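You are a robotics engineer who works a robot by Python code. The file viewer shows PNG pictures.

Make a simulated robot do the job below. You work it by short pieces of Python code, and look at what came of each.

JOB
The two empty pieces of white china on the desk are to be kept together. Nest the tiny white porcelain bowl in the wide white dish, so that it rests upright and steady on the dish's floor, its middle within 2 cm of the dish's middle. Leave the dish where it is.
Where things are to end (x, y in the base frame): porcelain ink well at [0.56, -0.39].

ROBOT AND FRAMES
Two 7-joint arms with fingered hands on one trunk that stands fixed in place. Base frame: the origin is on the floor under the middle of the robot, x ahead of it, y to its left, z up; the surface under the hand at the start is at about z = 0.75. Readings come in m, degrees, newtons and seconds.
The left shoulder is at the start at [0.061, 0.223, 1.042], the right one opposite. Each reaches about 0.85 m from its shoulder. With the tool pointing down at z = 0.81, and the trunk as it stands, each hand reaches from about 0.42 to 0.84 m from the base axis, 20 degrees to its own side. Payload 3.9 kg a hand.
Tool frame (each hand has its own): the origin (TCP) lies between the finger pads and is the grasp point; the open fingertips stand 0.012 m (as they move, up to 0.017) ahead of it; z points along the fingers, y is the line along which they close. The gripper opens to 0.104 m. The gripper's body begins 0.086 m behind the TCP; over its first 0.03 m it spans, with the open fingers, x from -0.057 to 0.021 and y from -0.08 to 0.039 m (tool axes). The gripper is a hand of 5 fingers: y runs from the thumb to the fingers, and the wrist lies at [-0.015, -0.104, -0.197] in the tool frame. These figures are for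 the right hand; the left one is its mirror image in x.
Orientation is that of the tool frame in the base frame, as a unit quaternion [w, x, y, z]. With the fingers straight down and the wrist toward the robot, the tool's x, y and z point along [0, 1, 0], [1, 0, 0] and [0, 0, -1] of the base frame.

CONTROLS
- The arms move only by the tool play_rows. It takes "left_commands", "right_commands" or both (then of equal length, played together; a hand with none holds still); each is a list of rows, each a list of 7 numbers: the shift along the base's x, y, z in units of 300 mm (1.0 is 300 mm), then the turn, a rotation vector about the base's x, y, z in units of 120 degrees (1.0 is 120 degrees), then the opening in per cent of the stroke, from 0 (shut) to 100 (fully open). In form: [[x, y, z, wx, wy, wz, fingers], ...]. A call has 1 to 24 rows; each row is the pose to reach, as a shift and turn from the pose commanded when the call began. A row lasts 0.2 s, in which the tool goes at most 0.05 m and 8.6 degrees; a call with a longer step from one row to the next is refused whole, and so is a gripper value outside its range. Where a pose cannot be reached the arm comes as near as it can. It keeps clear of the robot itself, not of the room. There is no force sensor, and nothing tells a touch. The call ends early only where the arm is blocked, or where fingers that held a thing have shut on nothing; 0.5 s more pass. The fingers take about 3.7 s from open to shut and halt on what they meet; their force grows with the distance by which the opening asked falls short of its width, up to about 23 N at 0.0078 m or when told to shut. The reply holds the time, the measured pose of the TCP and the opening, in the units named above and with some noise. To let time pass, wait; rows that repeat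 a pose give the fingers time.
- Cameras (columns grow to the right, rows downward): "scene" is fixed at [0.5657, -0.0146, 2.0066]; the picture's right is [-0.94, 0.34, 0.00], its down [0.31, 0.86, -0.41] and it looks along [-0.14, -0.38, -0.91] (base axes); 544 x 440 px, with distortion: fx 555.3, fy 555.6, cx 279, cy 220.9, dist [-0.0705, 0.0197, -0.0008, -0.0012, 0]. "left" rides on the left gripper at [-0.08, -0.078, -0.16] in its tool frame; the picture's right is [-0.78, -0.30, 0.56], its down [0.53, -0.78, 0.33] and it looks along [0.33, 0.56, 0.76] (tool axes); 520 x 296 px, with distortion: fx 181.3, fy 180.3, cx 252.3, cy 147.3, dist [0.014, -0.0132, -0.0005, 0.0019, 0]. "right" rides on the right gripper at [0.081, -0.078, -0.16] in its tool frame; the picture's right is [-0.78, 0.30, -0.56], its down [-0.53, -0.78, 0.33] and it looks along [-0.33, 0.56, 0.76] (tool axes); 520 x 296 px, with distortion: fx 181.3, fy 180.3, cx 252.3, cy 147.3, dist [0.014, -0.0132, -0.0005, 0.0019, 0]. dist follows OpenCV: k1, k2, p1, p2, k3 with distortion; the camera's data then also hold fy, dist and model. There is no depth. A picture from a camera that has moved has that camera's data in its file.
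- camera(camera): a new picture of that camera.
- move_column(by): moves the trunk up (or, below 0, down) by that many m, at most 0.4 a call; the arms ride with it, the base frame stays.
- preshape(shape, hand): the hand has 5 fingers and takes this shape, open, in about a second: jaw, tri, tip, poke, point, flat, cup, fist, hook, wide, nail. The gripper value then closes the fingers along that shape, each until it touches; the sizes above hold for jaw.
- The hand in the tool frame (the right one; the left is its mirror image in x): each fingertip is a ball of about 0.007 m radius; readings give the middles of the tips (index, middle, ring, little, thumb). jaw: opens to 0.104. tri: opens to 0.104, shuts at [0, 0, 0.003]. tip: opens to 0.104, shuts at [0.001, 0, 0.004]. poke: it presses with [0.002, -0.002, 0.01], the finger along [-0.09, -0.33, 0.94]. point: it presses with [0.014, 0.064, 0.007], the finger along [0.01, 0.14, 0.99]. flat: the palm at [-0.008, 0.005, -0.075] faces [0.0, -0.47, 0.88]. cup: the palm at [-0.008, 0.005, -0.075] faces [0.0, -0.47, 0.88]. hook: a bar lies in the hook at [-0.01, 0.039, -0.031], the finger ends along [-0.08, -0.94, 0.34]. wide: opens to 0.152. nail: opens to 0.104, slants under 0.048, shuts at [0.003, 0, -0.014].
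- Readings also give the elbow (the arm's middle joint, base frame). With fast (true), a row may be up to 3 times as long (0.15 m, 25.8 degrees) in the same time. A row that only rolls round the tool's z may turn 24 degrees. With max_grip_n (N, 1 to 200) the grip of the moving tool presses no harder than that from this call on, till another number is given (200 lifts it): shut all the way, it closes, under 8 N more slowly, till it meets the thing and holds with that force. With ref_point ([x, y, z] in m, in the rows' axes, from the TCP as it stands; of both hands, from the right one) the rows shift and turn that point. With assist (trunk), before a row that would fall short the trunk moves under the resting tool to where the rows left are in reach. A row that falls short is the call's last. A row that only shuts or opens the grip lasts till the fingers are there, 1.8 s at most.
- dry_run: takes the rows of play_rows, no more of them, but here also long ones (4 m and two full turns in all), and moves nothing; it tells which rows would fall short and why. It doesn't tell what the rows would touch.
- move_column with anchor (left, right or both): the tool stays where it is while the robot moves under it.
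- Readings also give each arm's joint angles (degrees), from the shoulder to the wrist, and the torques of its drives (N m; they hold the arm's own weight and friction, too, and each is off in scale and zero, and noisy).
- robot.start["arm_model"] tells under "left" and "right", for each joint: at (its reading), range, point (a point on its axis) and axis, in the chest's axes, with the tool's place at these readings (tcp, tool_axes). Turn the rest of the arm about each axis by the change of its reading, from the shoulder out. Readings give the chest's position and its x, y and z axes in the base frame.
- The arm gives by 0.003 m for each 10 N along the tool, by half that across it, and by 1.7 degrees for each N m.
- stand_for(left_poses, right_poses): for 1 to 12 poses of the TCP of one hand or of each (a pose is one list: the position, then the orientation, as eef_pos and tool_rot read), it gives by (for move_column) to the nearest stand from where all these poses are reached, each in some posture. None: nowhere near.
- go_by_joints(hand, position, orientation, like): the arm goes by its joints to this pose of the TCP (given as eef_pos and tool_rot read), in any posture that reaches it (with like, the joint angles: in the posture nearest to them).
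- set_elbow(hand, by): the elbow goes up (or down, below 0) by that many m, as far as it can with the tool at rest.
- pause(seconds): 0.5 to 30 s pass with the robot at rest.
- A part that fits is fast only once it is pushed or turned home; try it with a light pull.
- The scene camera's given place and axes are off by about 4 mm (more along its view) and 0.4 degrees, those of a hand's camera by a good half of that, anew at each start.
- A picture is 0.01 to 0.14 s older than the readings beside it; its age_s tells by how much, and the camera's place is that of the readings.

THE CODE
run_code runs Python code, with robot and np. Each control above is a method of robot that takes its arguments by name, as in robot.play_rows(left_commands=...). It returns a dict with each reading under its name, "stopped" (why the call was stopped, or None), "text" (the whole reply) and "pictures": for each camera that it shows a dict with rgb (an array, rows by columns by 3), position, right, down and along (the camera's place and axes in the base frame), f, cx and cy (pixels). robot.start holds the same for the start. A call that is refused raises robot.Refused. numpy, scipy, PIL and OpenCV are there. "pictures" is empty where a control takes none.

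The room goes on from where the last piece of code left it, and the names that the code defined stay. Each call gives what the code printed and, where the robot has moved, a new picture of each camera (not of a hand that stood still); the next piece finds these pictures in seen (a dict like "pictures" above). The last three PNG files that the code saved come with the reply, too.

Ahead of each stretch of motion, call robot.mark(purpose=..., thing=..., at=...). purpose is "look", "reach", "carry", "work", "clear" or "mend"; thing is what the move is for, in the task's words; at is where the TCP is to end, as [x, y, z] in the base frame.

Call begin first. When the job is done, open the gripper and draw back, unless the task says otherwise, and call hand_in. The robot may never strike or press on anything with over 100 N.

Request:
begin()

```text
The code runs in /workdir/runs/start0.
clock: 0.0
left_eef_pos: [0.5019, -0.0693, 1.0443]
left_tool_rot: [-0.002, 0.707, 0.707, -0.001]
left_grip_width: 0.1038
left_shape: jaw
left_fingertips: [[-0.0053, 0.0581, 0.0031], [0.0118, 0.0584, 0.0038], [0.0279, 0.06, -0.0003], [0.043, 0.0571, -0.019], [0.0004, -0.0593, 0.0024]]
left_joint angles: [117.8, 5.4, -73.7, 89.1, -110.2, 103.2, -101.4]
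left_joint torques: [16.41, 2.36, 6.79, -1.08, -0.83, -0.16, -0.16]
left_elbow: [0.3715, 0.2358, 1.1479]
right_eef_pos: [0.3847, -0.423, 1.0564]
right_tool_rot: [-0.002, 0.707, 0.708, 0.0]
right_grip_width: 0.1037
right_shape: jaw
right_fingertips: [[0.0062, 0.0579, 0.0032], [-0.0112, 0.0594, 0.0036], [-0.0284, 0.0587, -0.0006], [-0.0435, 0.0575, -0.0192], [0.0003, -0.0588, 0.0015]]
right_joint angles: [10.7, 91.0, 43.4, 115.4, 93.7, -95.8, 26.2]
right_joint torques: [5.12, 11.66, 5.0, -2.44, -0.45, 0.67, 0.04]
right_elbow: [0.0772, -0.5528, 1.0611]
trunk travel left (down, up): [-0.167, 0.224]
chest position: [0.0238, -0.002, 1.0489]
chest axes: [[0.9838, 0.0006, -0.1794], [-0.0002, 1.0, 0.0023], [0.1794, -0.0022, 0.9838]]
at 0 s; pictures: scene, right, left
```

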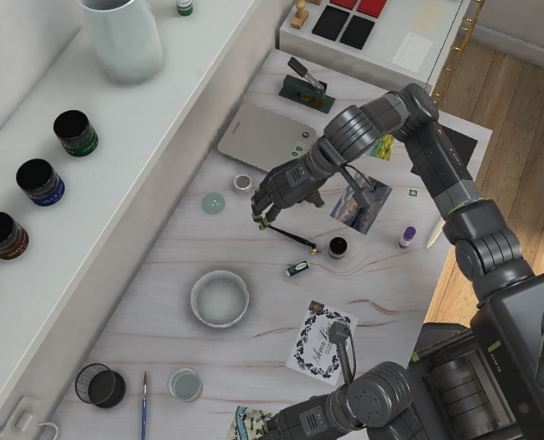

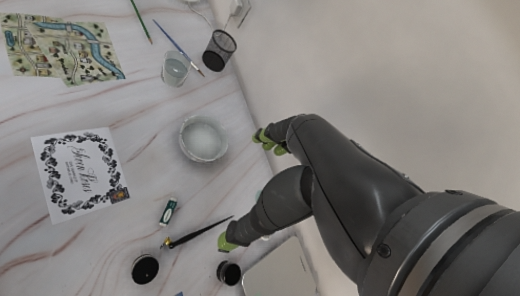

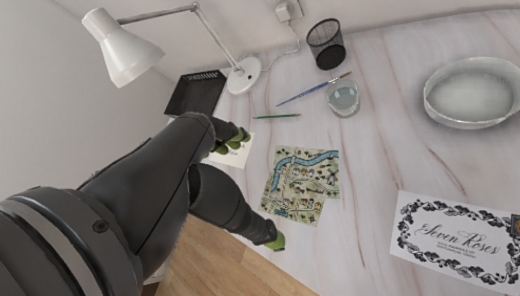

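```python
import cv2, json
from PIL import Image
S=robot.start
print(S.keys())
for k,p in S['pictures'].items():
    print(k,{a:(b if a!='rgb' else b.shape) for a,b in p.items()})
print(S['arm_model'])
def up(p,box,s,name):
    im=Image.fromarray(p['rgb']).crop(box)
    im.resize((im.width*s,im.height*s),Image.BICUBIC).save(name)
up(S['pictures']['scene'],(0,0,544,440),2,'a.png')
up(S['pictures']['scene'],(170,140,370,340),5,'b.png')
up(S['pictures']['right'],(130,100,330,296),5,'c.png')
```

```text
dict_keys(['stopped', 'text', 'clock', 'left_eef_pos', 'left_tool_rot', 'left_grip_width', 'left_shape', 'left_fingertips', 'left_joint angles', 'left_joint torques', 'left_elbow', 'right_eef_pos', 'right_tool_rot', 'right_grip_width', 'right_shape', 'right_fingertips', 'right_joint angles', 'right_joint torques', 'right_elbow', 'trunk travel left (down, up)', 'chest position', 'chest axes', 'pictures', 'arm_model'])
scene {'position': array([ 0.5657, -0.0146,  2.0066]), 'right': array([-0.9402,  0.3406,  0.    ]), 'down': array([ 0.3112,  0.8591, -0.4064]), 'along': array([-0.1384, -0.3821, -0.9137]), 'f': 555.3, 'cx': 279.0, 'cy': 220.9, 'fy': 555.6, 'dist': array([-0.0705,  0.0197, -0.0008, -0.0012,  0.    ]), 'model': 'radial', 'age_s': 0.039, 'rgb': (440, 544, 3)}
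right {'position': array([ 0.3075, -0.3418,  1.2153]), 'right': array([ 0.296 , -0.7761,  0.5568]), 'down': array([-0.7767, -0.5348, -0.3327]), 'along': array([ 0.556 , -0.334 , -0.7612]), 'f': 181.3, 'cx': 252.3, 'cy': 147.3, 'fy': 180.3, 'dist': array([ 0.014 , -0.0132, -0.0005,  0.0019,  0.    ]), 'model': 'radial', 'age_s': 0.032, 'rgb': (296, 520, 3)}
left {'position': array([ 0.4229, -0.151 ,  1.2014]), 'right': array([-0.2962, -0.7765, -0.5563]), 'down': array([-0.7778,  0.5341, -0.3314]), 'along': array([ 0.5544,  0.3345, -0.7621]), 'f': 181.3, 'cx': 252.3, 'cy': 147.3, 'fy': 180.3, 'dist': array([ 0.014 , -0.0132, -0.0005,  0.0019,  0.    ]), 'model': 'radial', 'age_s': 0.041, 'rgb': (296, 520, 3)}
{'left': {'at': [117.75, 5.35, -73.7, 89.08, -110.2, 103.21, -101.38], 'range': [[-66.0, 170.0], [-23.0, 147.0], [-147.0, 147.0], [2.0, 144.0], [-164.0, 164.0], [-115.0, 115.0], [-172.0, 172.0]], 'point': [[0.0386, 0.1559, 0.0001], [0.0386, 0.2254, -0.0001], [0.1251, 0.2347, 0.0456], [0.326, 0.2371, 0.158], [0.34, 0.1471, 0.1961], [0.3322, -0.049, 0.2577], [0.3726, -0.0491, 0.2205]], 'axis': [[-0.0004, -1.0, 0.0023], [-0.4668, 0.0022, 0.8844], [-0.8805, -0.094, -0.4646], [0.4711, -0.2815, -0.836], [0.038, 0.9533, -0.2996], [0.6644, 0.1998, 0.7202], [-0.7354, 0.0026, 0.6776]], 'slides': [False, False, False, False, False, False, False], 'tcp': [0.4703, -0.0646, 0.0825], 'tool_axes': [[0.0002, 1.0, -0.0037], [0.9838, 0.0005, 0.1795], [0.1795, -0.0037, -0.9838]]}, 'right': {'at': [10.66, 91.05, 43.44, 115.44, 93.69, -95.83, 26.2], 'range': [[-66.0, 170.0], [-23.0, 147.0], [-147.0, 147.0], [2.0, 144.0], [-164.0, 164.0], [-115.0, 115.0], [-172.0, 172.0]], 'point': [[0.0385, -0.1511, 0.0008], [0.0384, -0.2207, 0.0009], [0.0381, -0.3189, 0.0029], [0.0489, -0.5479, 0.0238], [0.1051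, -0.523, 0.1011], [0.2141, -0.4321, 0.2499], [0.2546, -0.4322, 0.2126]], 'axis': [[-0.0004, -1.0, 0.0023], [-0.9825, 0.0, -0.1863], [-0.0038, -0.9998, 0.0202], [-0.8109, 0.0149, 0.585], [0.5301, 0.4422, 0.7235], [0.2996, -0.8959, 0.328], [0.7353, -0.0023, -0.6778]], 'slides': [False, False, False, False, False, False, False], 'tcp': [0.3523, -0.4177, 0.0745], 'tool_axes': [[-0.0004, 1.0, -0.0038], [0.9838, 0.0011, 0.1793], [0.1793, -0.0037, -0.9838]]}}
at 0 s; pictures: a.png, b.png, c.png
```

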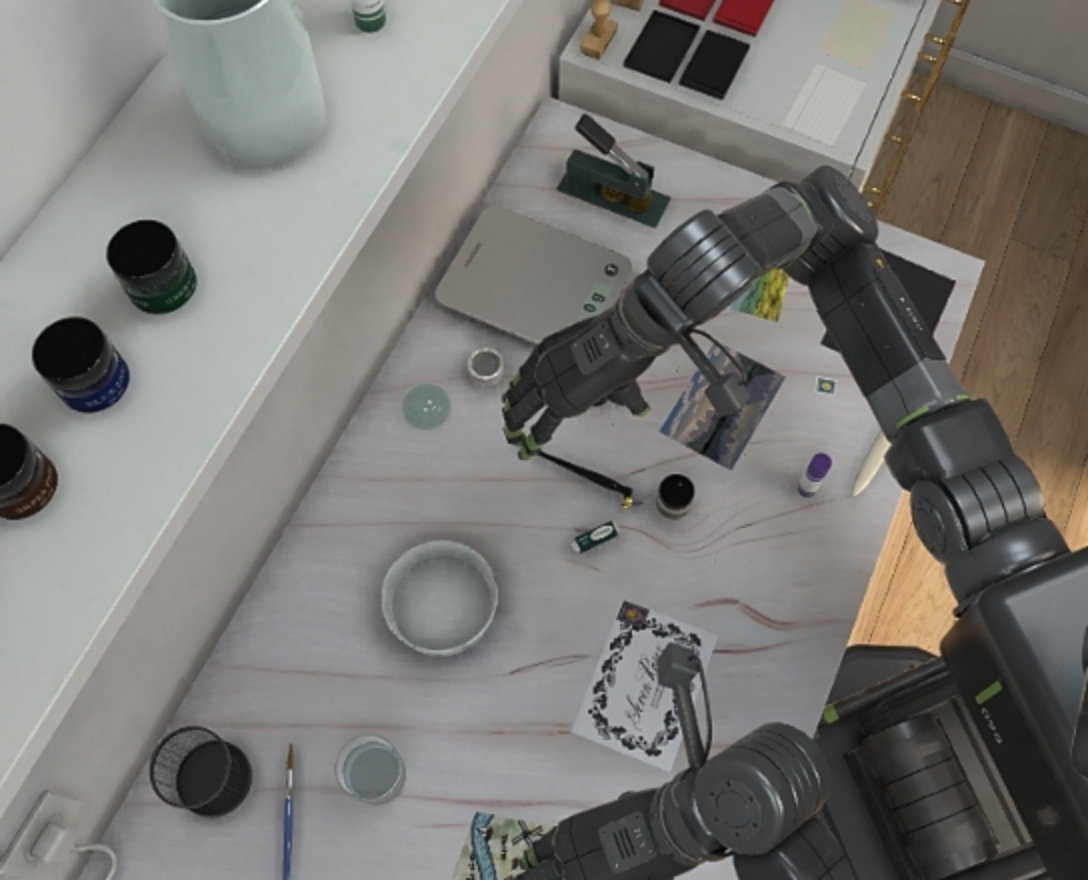

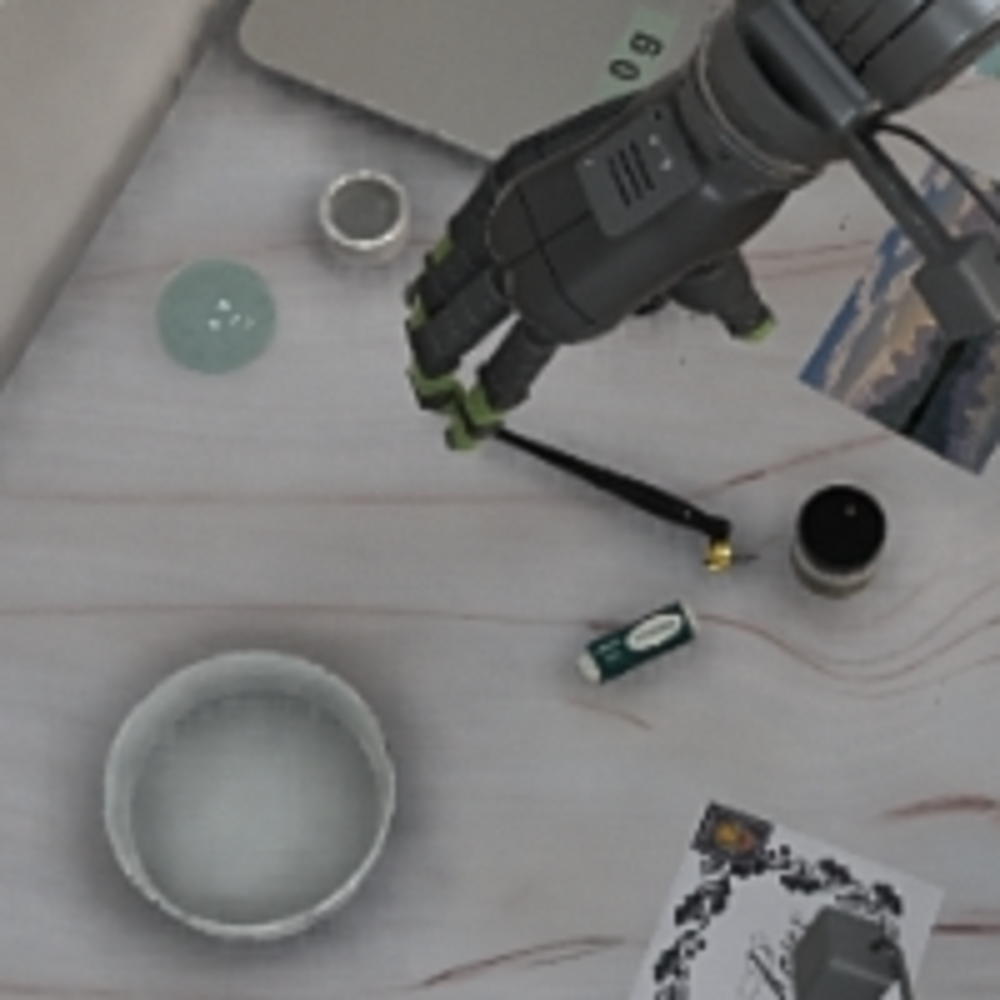

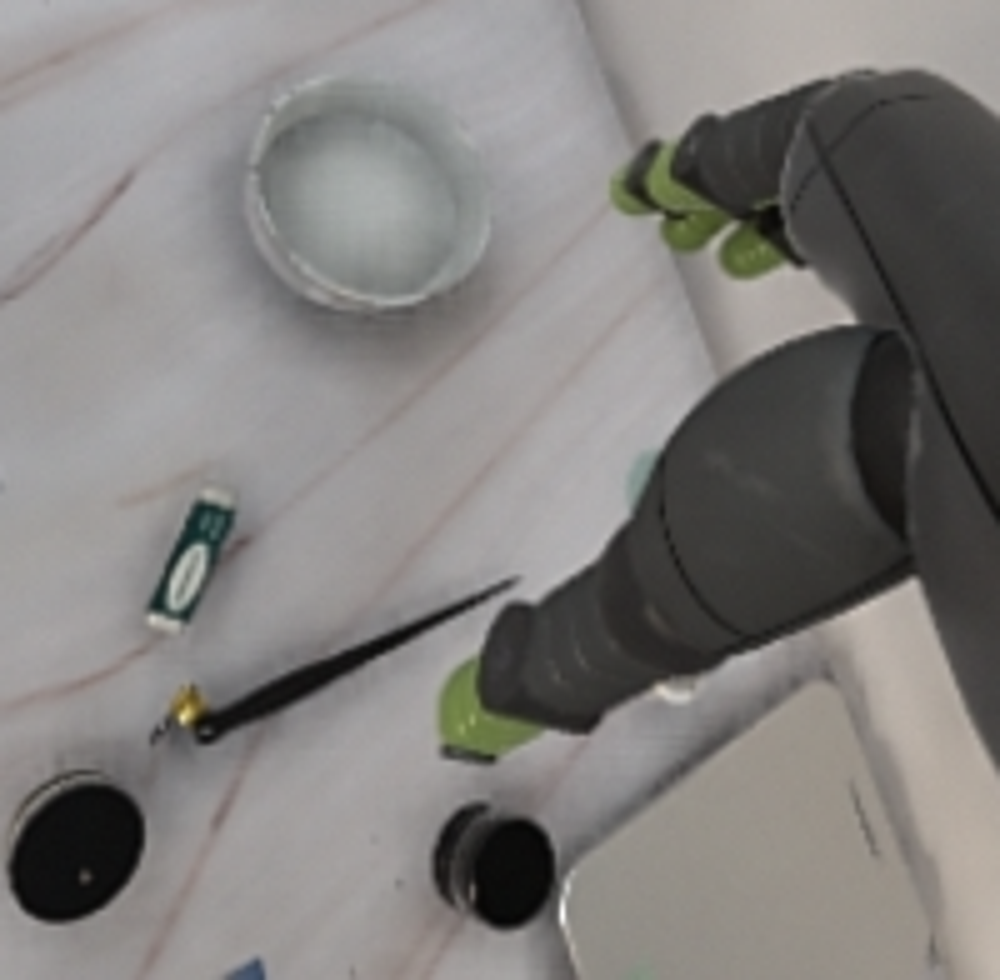

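```python
from scipy.spatial.transform import Rotation as Rot
from scipy.optimize import least_squares
def KD(p):
    return np.array([[p['f'],0,p['cx']],[0,p.get('fy',p['f']),p['cy']],[0,0,1.]]),np.array(p['dist'],float)
def Rc(p): return np.array([p['right'],p['down'],p['along']],float)
def ray(p,u,v):
    K,D=KD(p); n=cv2.undistortPoints(np.array([[[u,v]]],float),K,D)[0,0]
    d=Rc(p).T@np.array([n[0],n[1],1.]); return d/np.linalg.norm(d)
def hit(p,u,v,z):
    d=ray(p,u,v); o=np.array(p['position']); return o+d*(z-o[2])/d[2]
def proj(p,X):
    K,D=KD(p); X=np.atleast_2d(X); Xc=(X-np.array(p['position']))@Rc(p).T
    return cv2.projectPoints(Xc,np.zeros(3),np.zeros(3),K,D)[0][:,0]
def tri(obs):
    A=np.zeros((3,3));b=np.zeros(3)
    for p,u,v in obs:
        d=ray(p,u,v);M=np.eye(3)-np.outer(d,d);A+=M;b+=M@np.array(p['position'])
    X=np.linalg.solve(A,b); return X,[np.round(proj(p,X)[0]-[u,v],1) for p,u,v in obs]
sc,rc,lc=[S['pictures'][k] for k in('scene','right','left')]
def B(x,y): return (170+(x+.5)/5-.5,140+(y+.5)/5-.5)
def C(x,y): return (130+(x+.5)/5-.5,100+(y+.5)/5-.5)
np.set_printoptions(precision=4,suppress=True)
print('gold',tri([(sc,*B(718,555)),(rc,*C(188,706))]))
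print('eraser',tri([(sc,*B(655,633)),(rc,*C(188,578))]))
print('jar top',tri([(sc,*B(842,527)),(rc,*C(77,850))]))
print('dish rim',tri([(sc,*B(250,795)),(rc,*C(370,192))]))
for z in (.75,.77,.78,.79): print(z,'bowl',hit(sc,*B(364,210),z),hit(sc,*B(320,210),z),hit(sc,*B(408,210),z))
print('glass',hit(sc,*B(216,316),.76))
print('ink2',hit(rc,*C(512,872),.79),hit(rc,*C(475,860),.75))
print('scale',hit(sc,*B(240,45),.765),hit(sc,*B(490,160),.765),hit(rc,*C(560,895),.765),hit(rc,*C(830,680),.765))
up(sc,(223,162,263,202),20,'a.png')
up(sc,(180,260,260,340),12,'b.png')
up(lc,(410,40,520,150),9,'c.png')
```

```text
gold (array([ 0.3153, -0.4485,  0.7107]), [array([0.9, 0.8]), array([ 1.4, -0.3])])
eraser (array([ 0.362 , -0.4168,  0.7251]), [array([0.7, 0.6]), array([ 1.1, -0.2])])
jar top (array([ 0.2588, -0.4283,  0.7492]), [array([1.7, 0.6]), array([ 2.4, -1.4])])
dish rim (array([ 0.5724, -0.3946,  0.7595]), [array([0.8, 1.1]), array([1.1, 0.2])])
0.75 bowl [ 0.4259 -0.6754  0.75  ] [ 0.4471 -0.6831  0.75  ] [ 0.4048 -0.6677  0.75  ]
0.77 bowl [ 0.4281 -0.6649  0.77  ] [ 0.449  -0.6724  0.77  ] [ 0.4073 -0.6573  0.77  ]
0.78 bowl [ 0.4293 -0.6596  0.78  ] [ 0.4499 -0.6671  0.78  ] [ 0.4086 -0.6521  0.78  ]
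0.79 bowl [ 0.4304 -0.6543  0.79  ] [ 0.4509 -0.6618  0.79  ] [ 0.4099 -0.6469  0.79  ]
glass [ 0.5153 -0.6386  0.76  ]
ink2 [ 0.2987 -0.5919  0.79  ] [ 0.2972 -0.594   0.75  ]
scale [ 0.4577 -0.7816  0.765 ] [ 0.3581 -0.6729  0.765 ] [ 0.2962 -0.6356  0.765 ] [ 0.4481 -0.7853  0.765 ]
at 0 s; pictures: a.png, b.png, c.png
```

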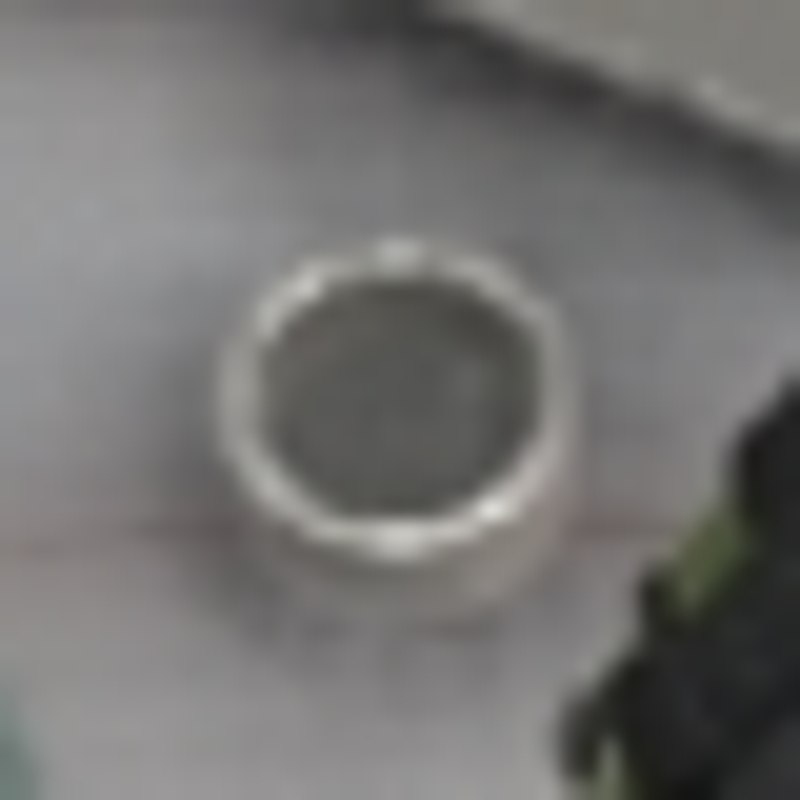

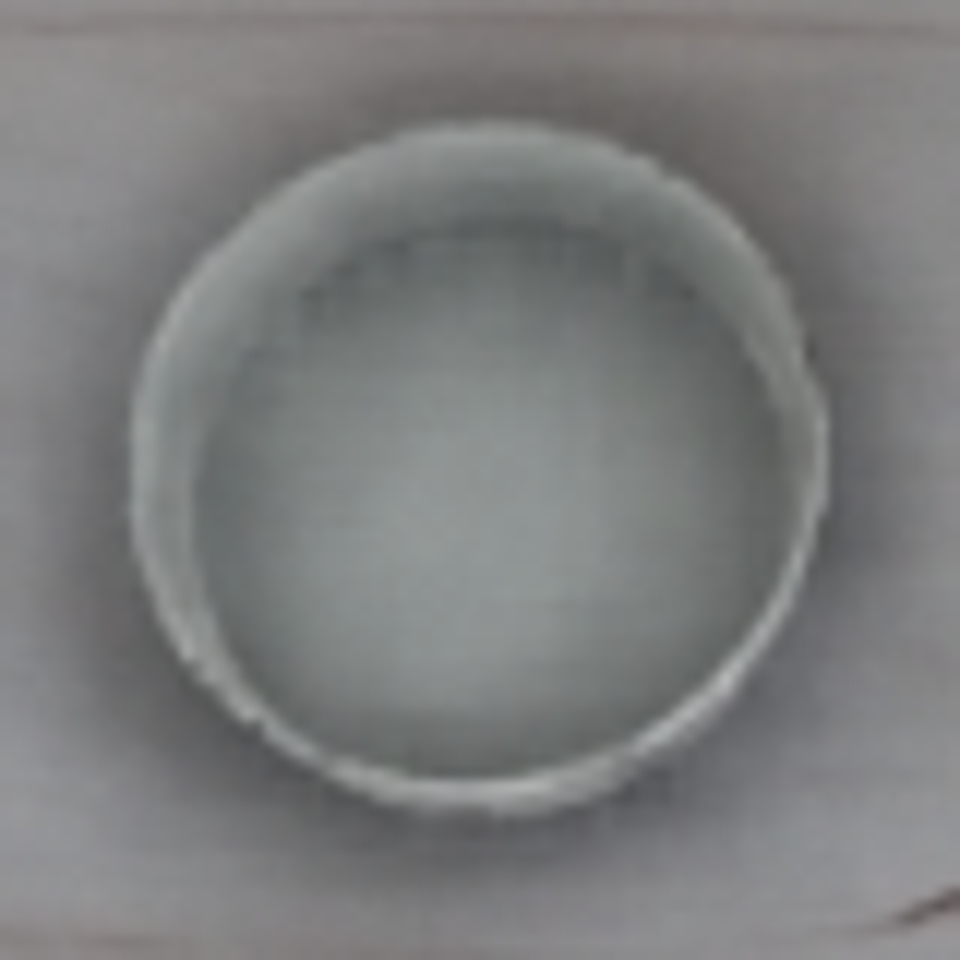

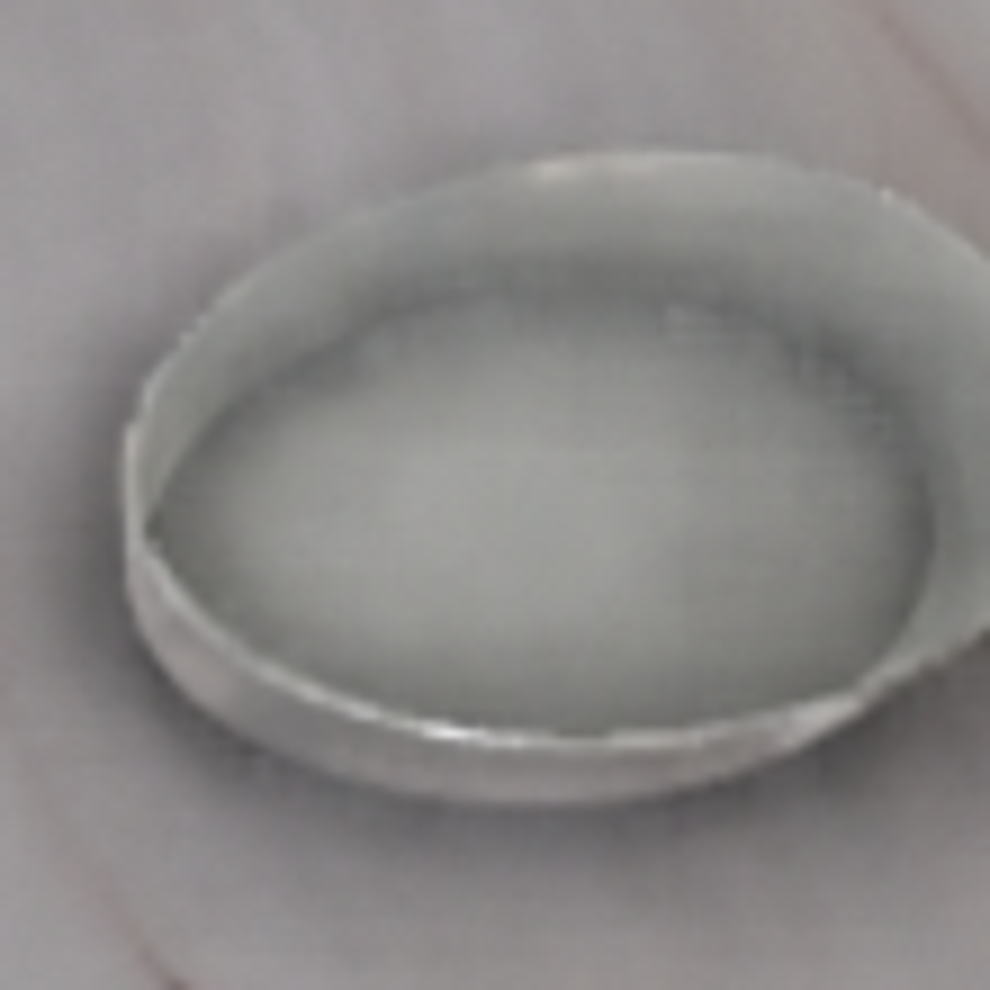

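```python
def avg(cam,n=6):
    ps=[robot.camera(camera=cam)['pictures'][cam] for _ in range(n)]
    p=dict(ps[-1]); p['rgb']=np.mean([q['rgb'].astype(float) for q in ps],0).round().astype(np.uint8)
    for k in('position','right','down','along'): p[k]=np.mean([q[k] for q in ps],0)
    return p
sc0,rc0,lc0=avg('scene'),avg('right'),avg('left')
def ortho(p,z,x0,x1,y0,y1,res):
    xs=np.arange(x1,x0,-res);ys=np.arange(y1,y0,-res)
    X,Y=np.meshgrid(xs,ys,indexing='ij')
    P=np.stack([X,Y,np.full_like(X,z)],-1).reshape(-1,3)
    Xc=(P-p['position'])@Rc(p).T
    K,D=KD(p);x=Xc[:,0]/Xc[:,2];y=Xc[:,1]/Xc[:,2];r2=x*x+y*y
    k=1+D[0]*r2+D[1]*r2*r2
    u=K[0,0]*(x*k+2*D[2]*x*y+D[3]*(r2+2*x*x))+K[0,2];v=K[1,1]*(y*k+D[2]*(r2+2*y*y)+2*D[3]*x*y)+K[1,2]
    bad=(Xc[:,2]<=0)|(r2>3.4);u[bad]=-9;v[bad]=-9
    return cv2.remap(p['rgb'],u.reshape(X.shape).astype(np.float32),v.reshape(X.shape).astype(np.float32),cv2.INTER_CUBIC)
for p,n in((sc0,'a'),(rc0,'b'),(lc0,'c')):
    Image.fromarray(ortho(p,.75,.1,.9,-.9,.2,.001)).save(n+'.png')
print(rc0['position'],rc0['along'])
```

```text
[ 0.3075 -0.3418  1.2153] [ 0.556  -0.334  -0.7612]
at 0 s; pictures: a.png, b.png, c.png
```

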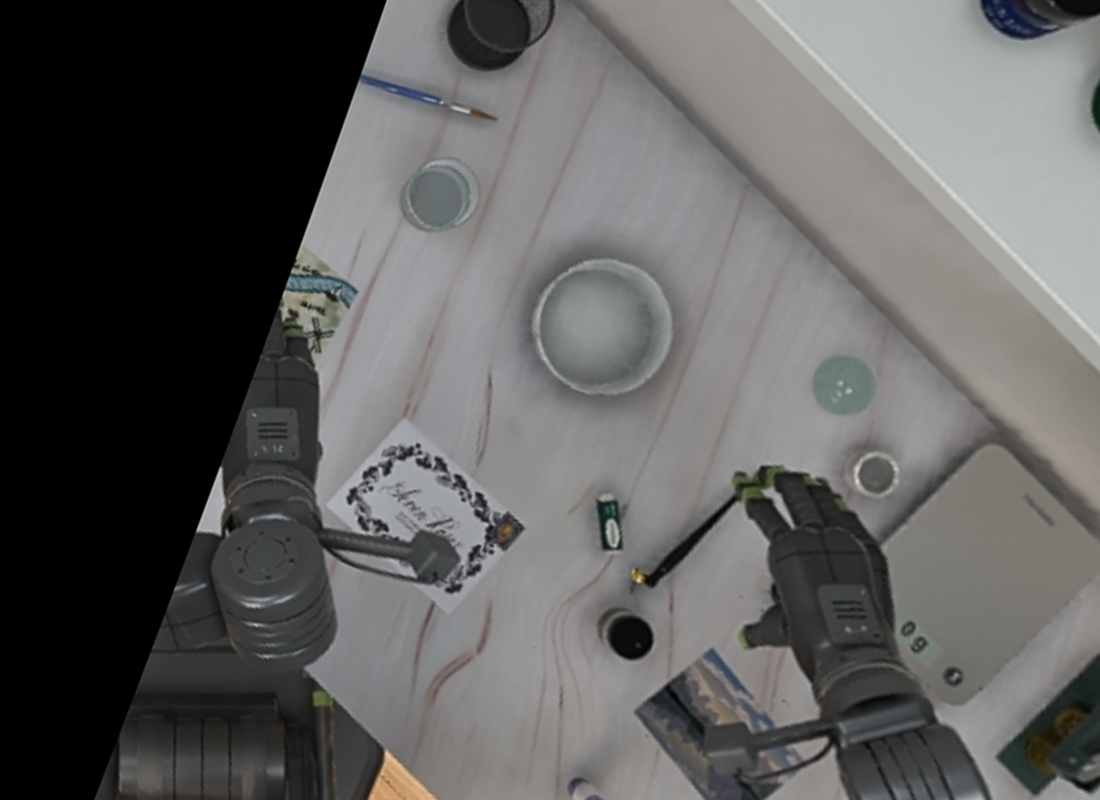

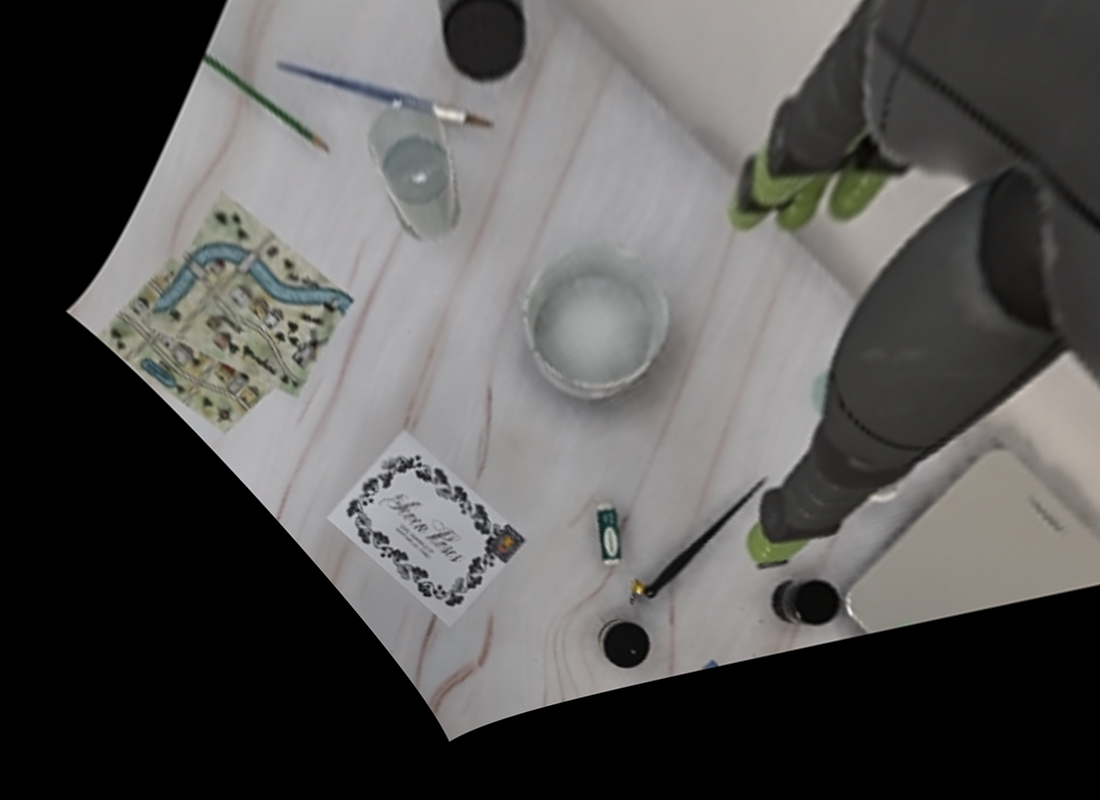

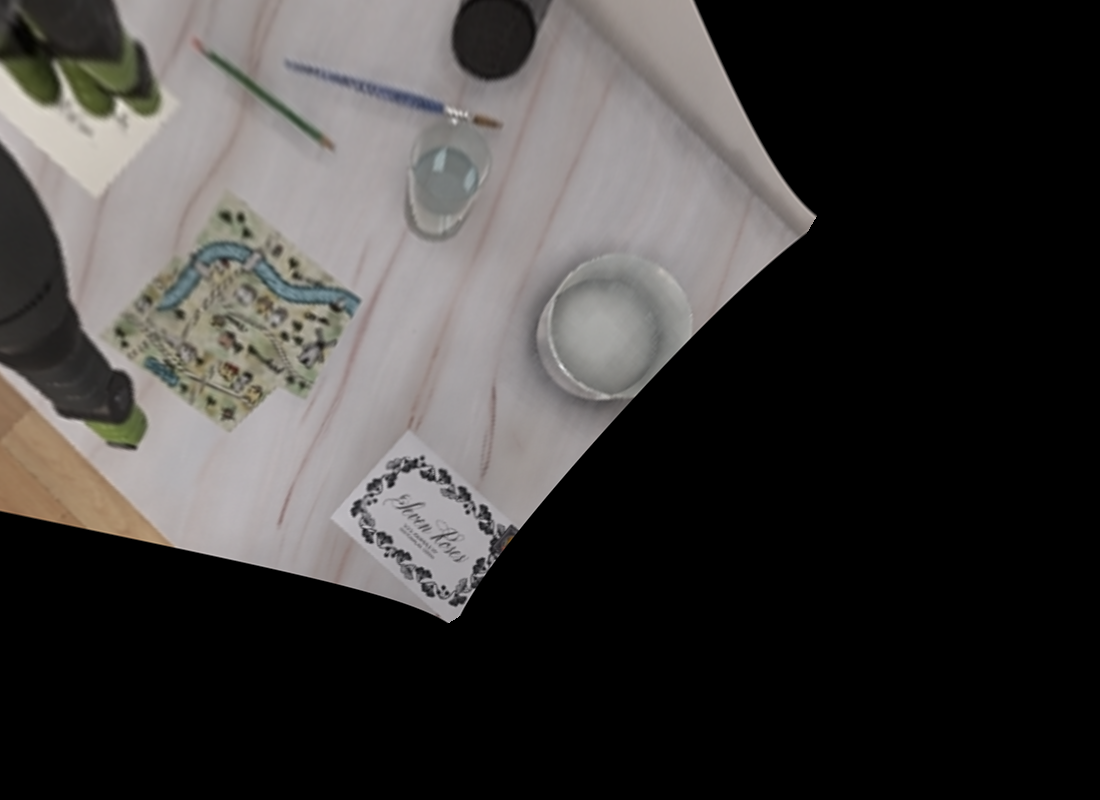

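```python
def hitwall(p,u,v,c=1.27):
    d=ray(p,u,v);o=p['position'];t=(c-(o[0]-o[1]))/(d[0]-d[1]);return o+t*d
a=hitwall(sc0,0,131);b=hitwall(sc0,82,29);print(a,b)
for uv in((0,392),(130,190),(255,0)):
    h=hit(sc0,*uv,a[2]);print(h,(1.27-(h[0]-h[1]))/2**.5)
def Rq(q): return Rot.from_quat([q[1],q[2],q[3],q[0]])
def qR(R): q=R.as_quat();return [q[3],q[0],q[1],q[2]]
R0=Rot.from_matrix(np.array([[0,1,0],[1,0,0],[0,0,-1.]]).T)
def Ryaw(d): return Rot.from_euler('z',d,degrees=True)*R0
cmdP=np.array(S['right_eef_pos']);cmdR=Rq(S['right_tool_rot'])
def mkrows(poses):
    return [[*((np.array(P)-cmdP)/.3),*((R*cmdR.inv()).as_rotvec(degrees=True)/120),g] for P,R,g in poses]
def ease(t): return t*t*(3-2*t)
def line(P1,R1,g0,g1,n):
    rv=(R1*cmdR.inv()).as_rotvec()
    return [(cmdP+(np.array(P1)-cmdP)*ease(i/n),Rot.from_rotvec(rv*ease(i/n))*cmdR,g0+(g1-g0)*i/n) for i in range(1,n+1)]
for yaw in(-45,-35):
    ps=line([.418,-.66,.86],Ryaw(yaw),100,70,12)+[([.418,-.66,.765],Ryaw(yaw),70),([.418,-.66,.85],Ryaw(yaw),70),([.563,-.392,.85],Ryaw(yaw+20),70),([.563,-.392,.77],Ryaw(yaw+20),70)]
    print(robot.dry_run(right_commands=mkrows(ps))['text'])
```

```text
[ 0.7686 -0.5014  1.4155] [ 0.6356 -0.6344  1.4134]
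[ 0.8167 -0.177   1.4155] 0.19537808252555647
[ 0.6304 -0.3608  1.4155] 0.19712712670928836
[ 0.3904 -0.599   1.4155] 0.19841173815111032
every row is in reach
right fingertips at the last pose, as now bent (base frame): [[0.617, -0.41, 0.768], [0.61, -0.425, 0.767], [0.603, -0.441, 0.771], [0.595, -0.453, 0.79], [0.508, -0.366, 0.769]]
every row is in reach
right fingertips at the last pose, as now bent (base frame): [[0.619, -0.4, 0.768], [0.616, -0.416, 0.767], [0.611, -0.433, 0.771], [0.605, -0.447, 0.79], [0.505, -0.375, 0.769]]
at 0 s; pictures: scene
```

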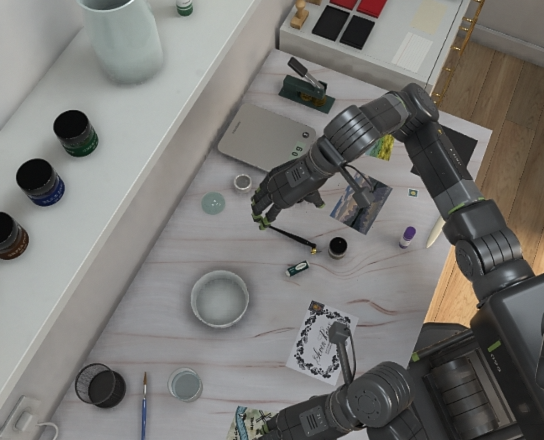

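```python
def play(ps,**kw):
    global cmdP,cmdR
    r=robot.play_rows(right_commands=mkrows(ps),**kw)
    if r['stopped'] is None: cmdP,cmdR=np.array(ps[-1][0],float),ps[-1][1]
    else: cmdP,cmdR=np.array(r['right_eef_pos']),Rq(r['right_tool_rot'])
    print('stopped',r['stopped']);print('\n'.join(l for l in r['text'].split('\n') if not l.startswith('left')))
    return r
robot.mark(purpose='reach',thing='tiny white porcelain bowl',at=[.418,-.66,.767])
r=robot.preshape(shape='tri',hand='right');print(r['right_fingertips'],r['right_grip_width'])
r=play(line([.416,-.658,.85],Ryaw(-40),100,75,12))
```

```text
[[0.0085, 0.058, 0.0034], [-0.0084, 0.0587, 0.004], [-0.0254, -0.0077, -0.0501], [-0.0365, -0.0099, -0.0544], [0.0003, -0.0588, 0.0015]] 0.1021
stopped None
clock: 4.6
right_eef_pos: [0.4157, -0.6561, 0.8496]
right_tool_rot: [0.003, 0.906, 0.424, -0.002]
right_grip_width: 0.0767
right_shape: tri
right_fingertips: [[0.0089, 0.0465, 0.0036], [-0.0086, 0.0465, 0.0037], [-0.0251, -0.0065, -0.0564], [-0.0363, -0.008, -0.0612], [-0.0002, -0.0466, 0.003]]
right_joint angles: [1.6, 66.5, 36.5, 94.4, 48.7, -83.4, 25.9]
right_joint torques: [6.04, 14.42, 5.51, 1.97, -0.33, 0.62, 0.07]
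right_elbow: [0.061, -0.5275, 0.9196]
right joints allow a turn about the tool's z of: [70.0, -110.0]
trunk travel left (down, up): [-0.167, 0.224]
chest position: [0.0238, -0.0025, 1.0488]
chest axes: [[0.9838, 0.0005, -0.1794], [0.0, 1.0, 0.0027], [0.1794, -0.0026, 0.9838]]
at 5 s; pictures: scene, right
```

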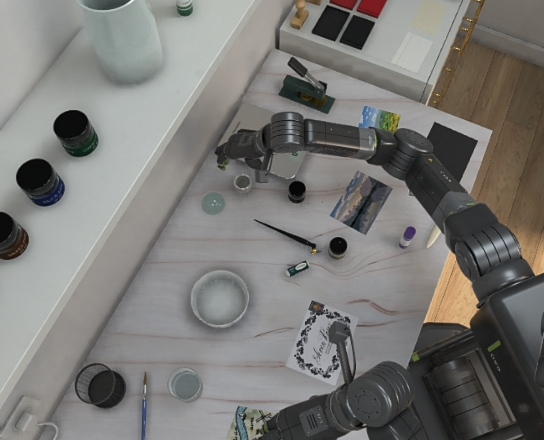

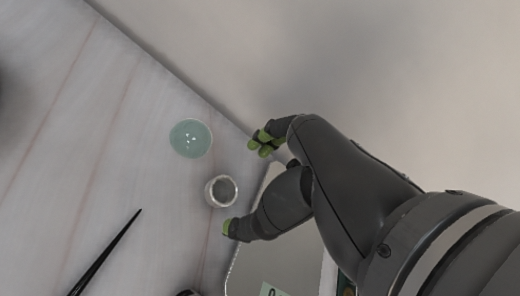

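```python
sc1,rc1=avg('scene'),avg('right')
print(rc1['position'],rc1['along'])
up(rc1,(196,166,246,216),18,'a.png')
up(sc1,(223,162,263,202),20,'b.png')
A=ortho(sc1,.75,.25,.65,-.8,-.45,.0007);Bb=ortho(rc1,.75,.25,.65,-.8,-.45,.0007);Cc=ortho(rc0,.75,.25,.65,-.8,-.45,.0007)
Image.fromarray(np.hstack([A,Bb,Cc])).save('c.png')
for i in range(4):
    q=robot.camera(camera='right');print(q.get('right_eef_pos'),q.get('right_tool_rot'))
```

```text
[ 0.4094 -0.5427  1.0088] [ 0.212  -0.6162 -0.7585]
None None
None None
None None
None None
at 5 s; pictures: a.png, b.png, c.png
```

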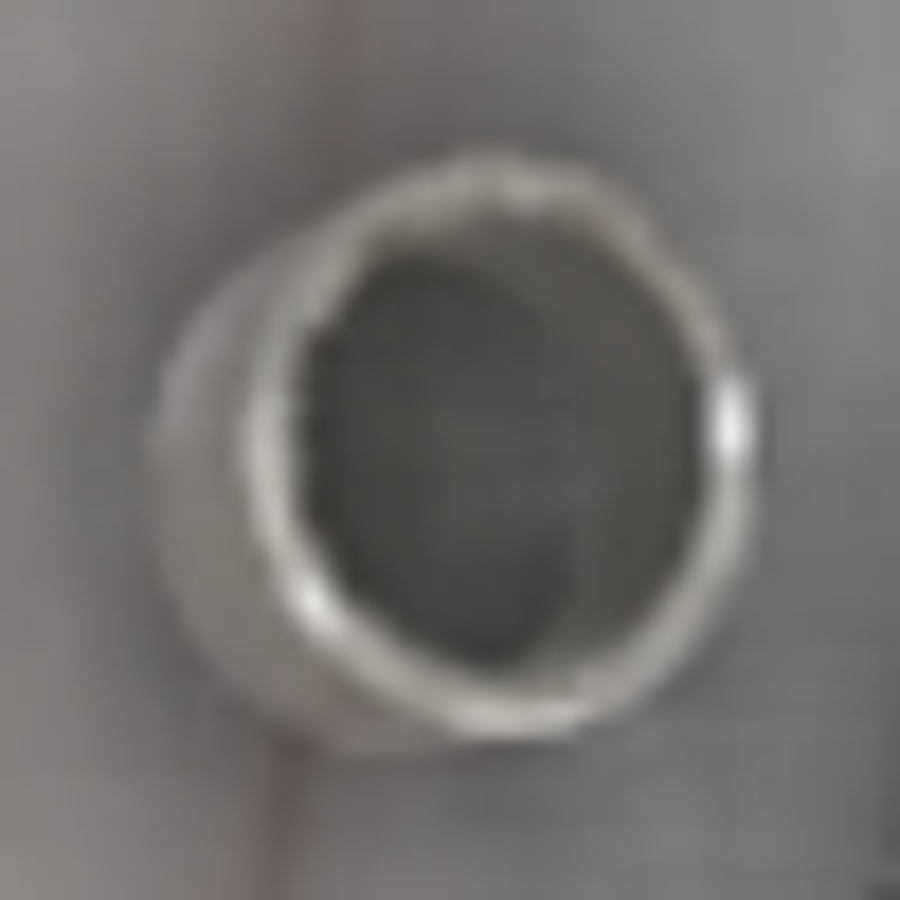

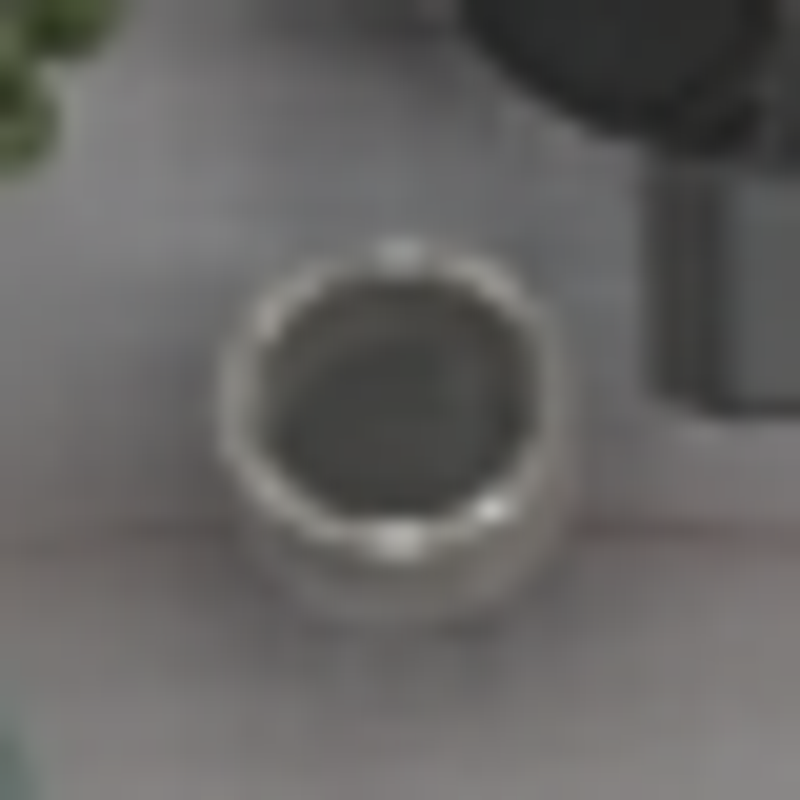

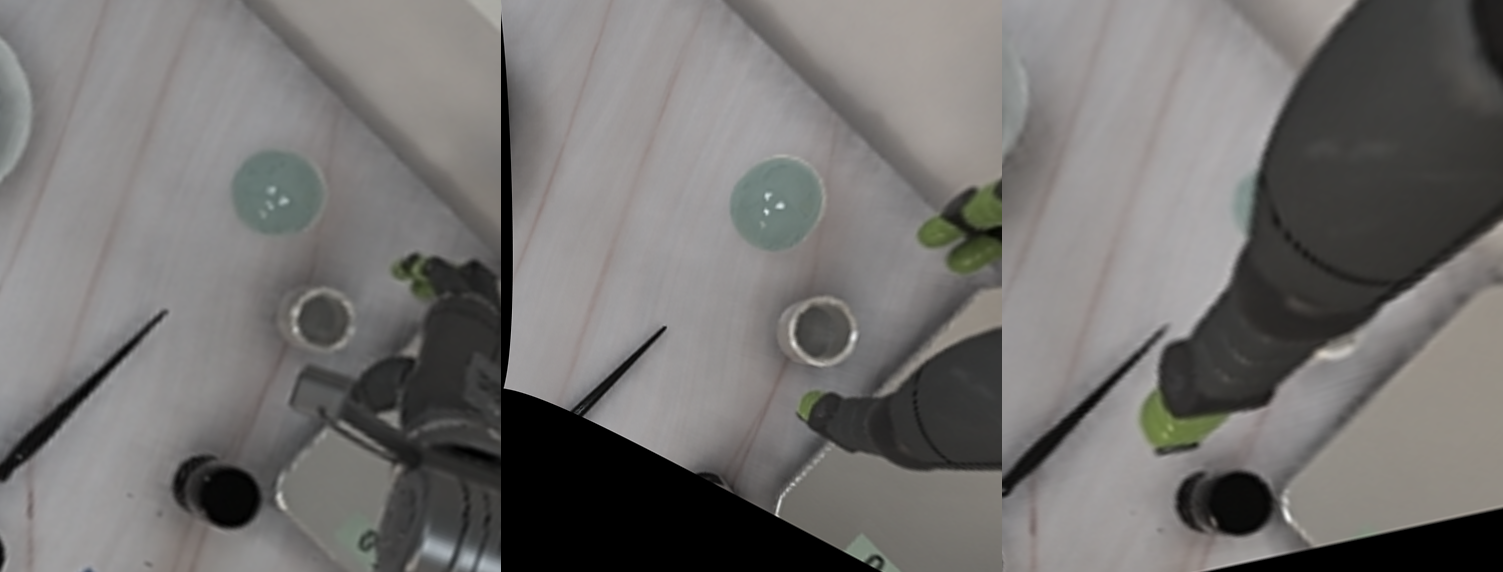

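```python
def unc(pts,o,s): return [(o[0]+(x+.5)/s-.5,o[1]+(y+.5)/s-.5) for x,y in pts]
rim=unc([(500,150),(620,195),(710,300),(757,430),(745,560),(660,690),(530,742),(400,705),(290,615),(240,450),(270,290),(370,190)],(196,166),18)
foot=unc([(260,255),(190,330),(148,440),(152,560),(200,665),(280,730),(360,755)],(196,166),18)
def circ(p,pts,z):
    P=np.array([hit(p,u,v,z)[:2] for u,v in pts])
    f=least_squares(lambda a:np.linalg.norm(P-a[:2],axis=1)-a[2],[*P.mean(0),.02]);return f.x,np.abs(f.fun).max()
for z in(.77,.775,.78,.785):print(z,'rim',circ(rc1,rim,z))
for z in(.75,.753):print(z,'foot',circ(rc1,foot,z))
# dish
dl=unc([(125,470),(160,370),(260,270),(420,195),(620,150),(800,165),(960,240),(940,660),(800,720),(600,748),(430,735),(270,675),(160,580)],(410,40),9)
ds=unc([(490,120),(660,168),(785,290),(830,450),(795,610),(660,760),(490,812),(320,770),(185,660),(130,490),(165,325),(300,180)],(180,260),12)
for z in(.775,.78,.785,.79):print(z,'dish L',circ(lc0,dl,z),'S',circ(sc0,ds,z))
dfl=unc([(150,530),(230,405),(370,310),(560,265),(760,310),(890,410),(935,520),(905,630)],(410,40),9)
dfo=unc([(130,600),(200,695),(330,770),(520,805),(700,785),(800,745)],(410,40),9)
for z in(.75,.753,.756,.76):print(z,'floor',circ(lc0,dfl,z),'outer foot',circ(lc0,dfo,z))
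up(rc0,(170,105,240,175),14,'a.png')
```

```text
0.77 rim (array([ 0.4177, -0.665 ,  0.0227]), np.float64(0.0007731491940468002))
0.775 rim (array([ 0.4175, -0.6624,  0.0222]), np.float64(0.0007569609773541881))
0.78 rim (array([ 0.4173, -0.6598,  0.0217]), np.float64(0.0007407727607096244))
0.785 rim (array([ 0.4171, -0.6573,  0.0213]), np.float64(0.0007245845440869703))
0.75 foot (array([ 0.4173, -0.6644,  0.0222]), np.float64(0.0002468131344798702))
0.753 foot (array([ 0.4172, -0.663 ,  0.0219]), np.float64(0.00024395208579699318))
0.775 dish L (array([ 0.5655, -0.4047,  0.0678]), np.float64(0.0011106273415789902)) S (array([ 0.5727, -0.3946,  0.0673]), np.float64(0.0011150752214657833))
0.78 dish L (array([ 0.5639, -0.4018,  0.067 ]), np.float64(0.0010976040380386576)) S (array([ 0.5727, -0.393 ,  0.0671]), np.float64(0.0011105482837526909))
0.785 dish L (array([ 0.5622, -0.3988,  0.0662]), np.float64(0.0010845807344079667)) S (array([ 0.5727, -0.3915,  0.0668]), np.float64(0.0011060213463004592))
0.79 dish L (array([ 0.5605, -0.3958,  0.0654]), np.float64(0.0010715574305392855)) S (array([ 0.5727, -0.39  ,  0.0665]), np.float64(0.001101494408765502))
0.75 floor (array([ 0.5657, -0.4021,  0.0586]), np.float64(0.002659003248679702)) outer foot (array([ 0.5627, -0.3996,  0.0625]), np.float64(0.0006744446135203003))
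0.753 floor (array([ 0.5647, -0.4005,  0.0582]), np.float64(0.0026413315391948244)) outer foot (array([ 0.5618, -0.398 ,  0.0621]), np.float64(0.0006699622610957245))
0.756 floor (array([ 0.5638, -0.3988,  0.0578]), np.float64(0.0026236598292609797)) outer foot (array([ 0.5609, -0.3963,  0.0617]), np.float64(0.0006654799088625651))
0.76 floor (array([ 0.5625, -0.3966,  0.0573]), np.float64(0.002600097549033391)) outer foot (array([ 0.5596, -0.3941,  0.0611]), np.float64(0.0006595034392597454))
at 5 s; pictures: a.png
```

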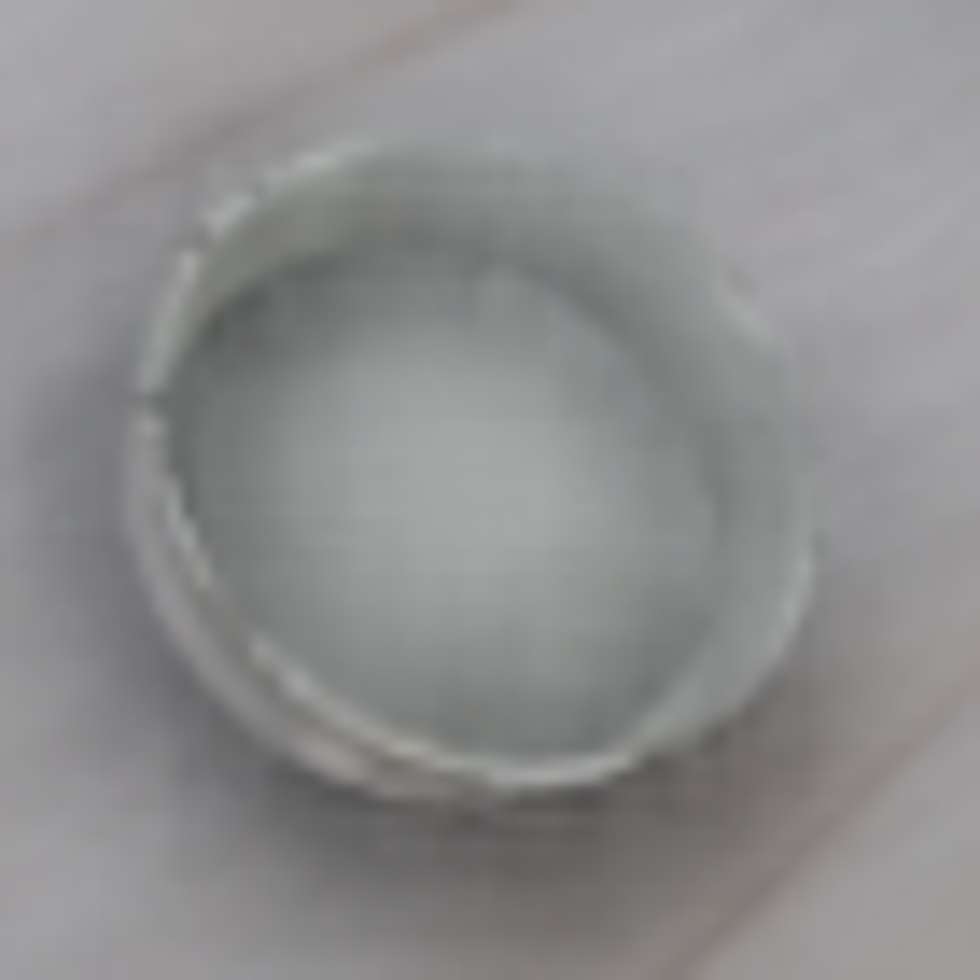

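```python
robot.mark(purpose='reach',thing='tiny white porcelain bowl',at=[.4175,-.664,.766])
r=play(line([.4172,-.6655,.7665],Ryaw(-40),75,63,6))
rc2=avg('right',3);up(rc2,(170,110,320,260),6,'a.png')
```

```text
stopped None
clock: 6.1
right_eef_pos: [0.4158, -0.6645, 0.7677]
right_tool_rot: [0.003, 0.906, 0.424, -0.002]
right_grip_width: 0.0637
right_shape: tri
right_fingertips: [[0.0094, 0.0399, 0.0044], [-0.009, 0.0404, 0.0041], [-0.0254, -0.0062, -0.0546], [-0.0363, -0.008, -0.0612], [-0.0005, -0.0417, 0.0018]]
right_joint angles: [-0.2, 59.8, 32.0, 90.9, 43.6, -73.7, 24.1]
right_joint torques: [5.57, 14.07, 5.06, 2.73, -0.42, 0.8, 0.12]
right_elbow: [0.0474, -0.5105, 0.887]
right joints allow a turn about the tool's z of: [80.0, -100.0]
trunk travel left (down, up): [-0.167, 0.224]
chest position: [0.0238, -0.0025, 1.0488]
chest axes: [[0.9838, 0.0005, -0.1794], [0.0, 1.0, 0.0027], [0.1794, -0.0027, 0.9838]]
at 6 s; pictures: scene, right, a.png
```

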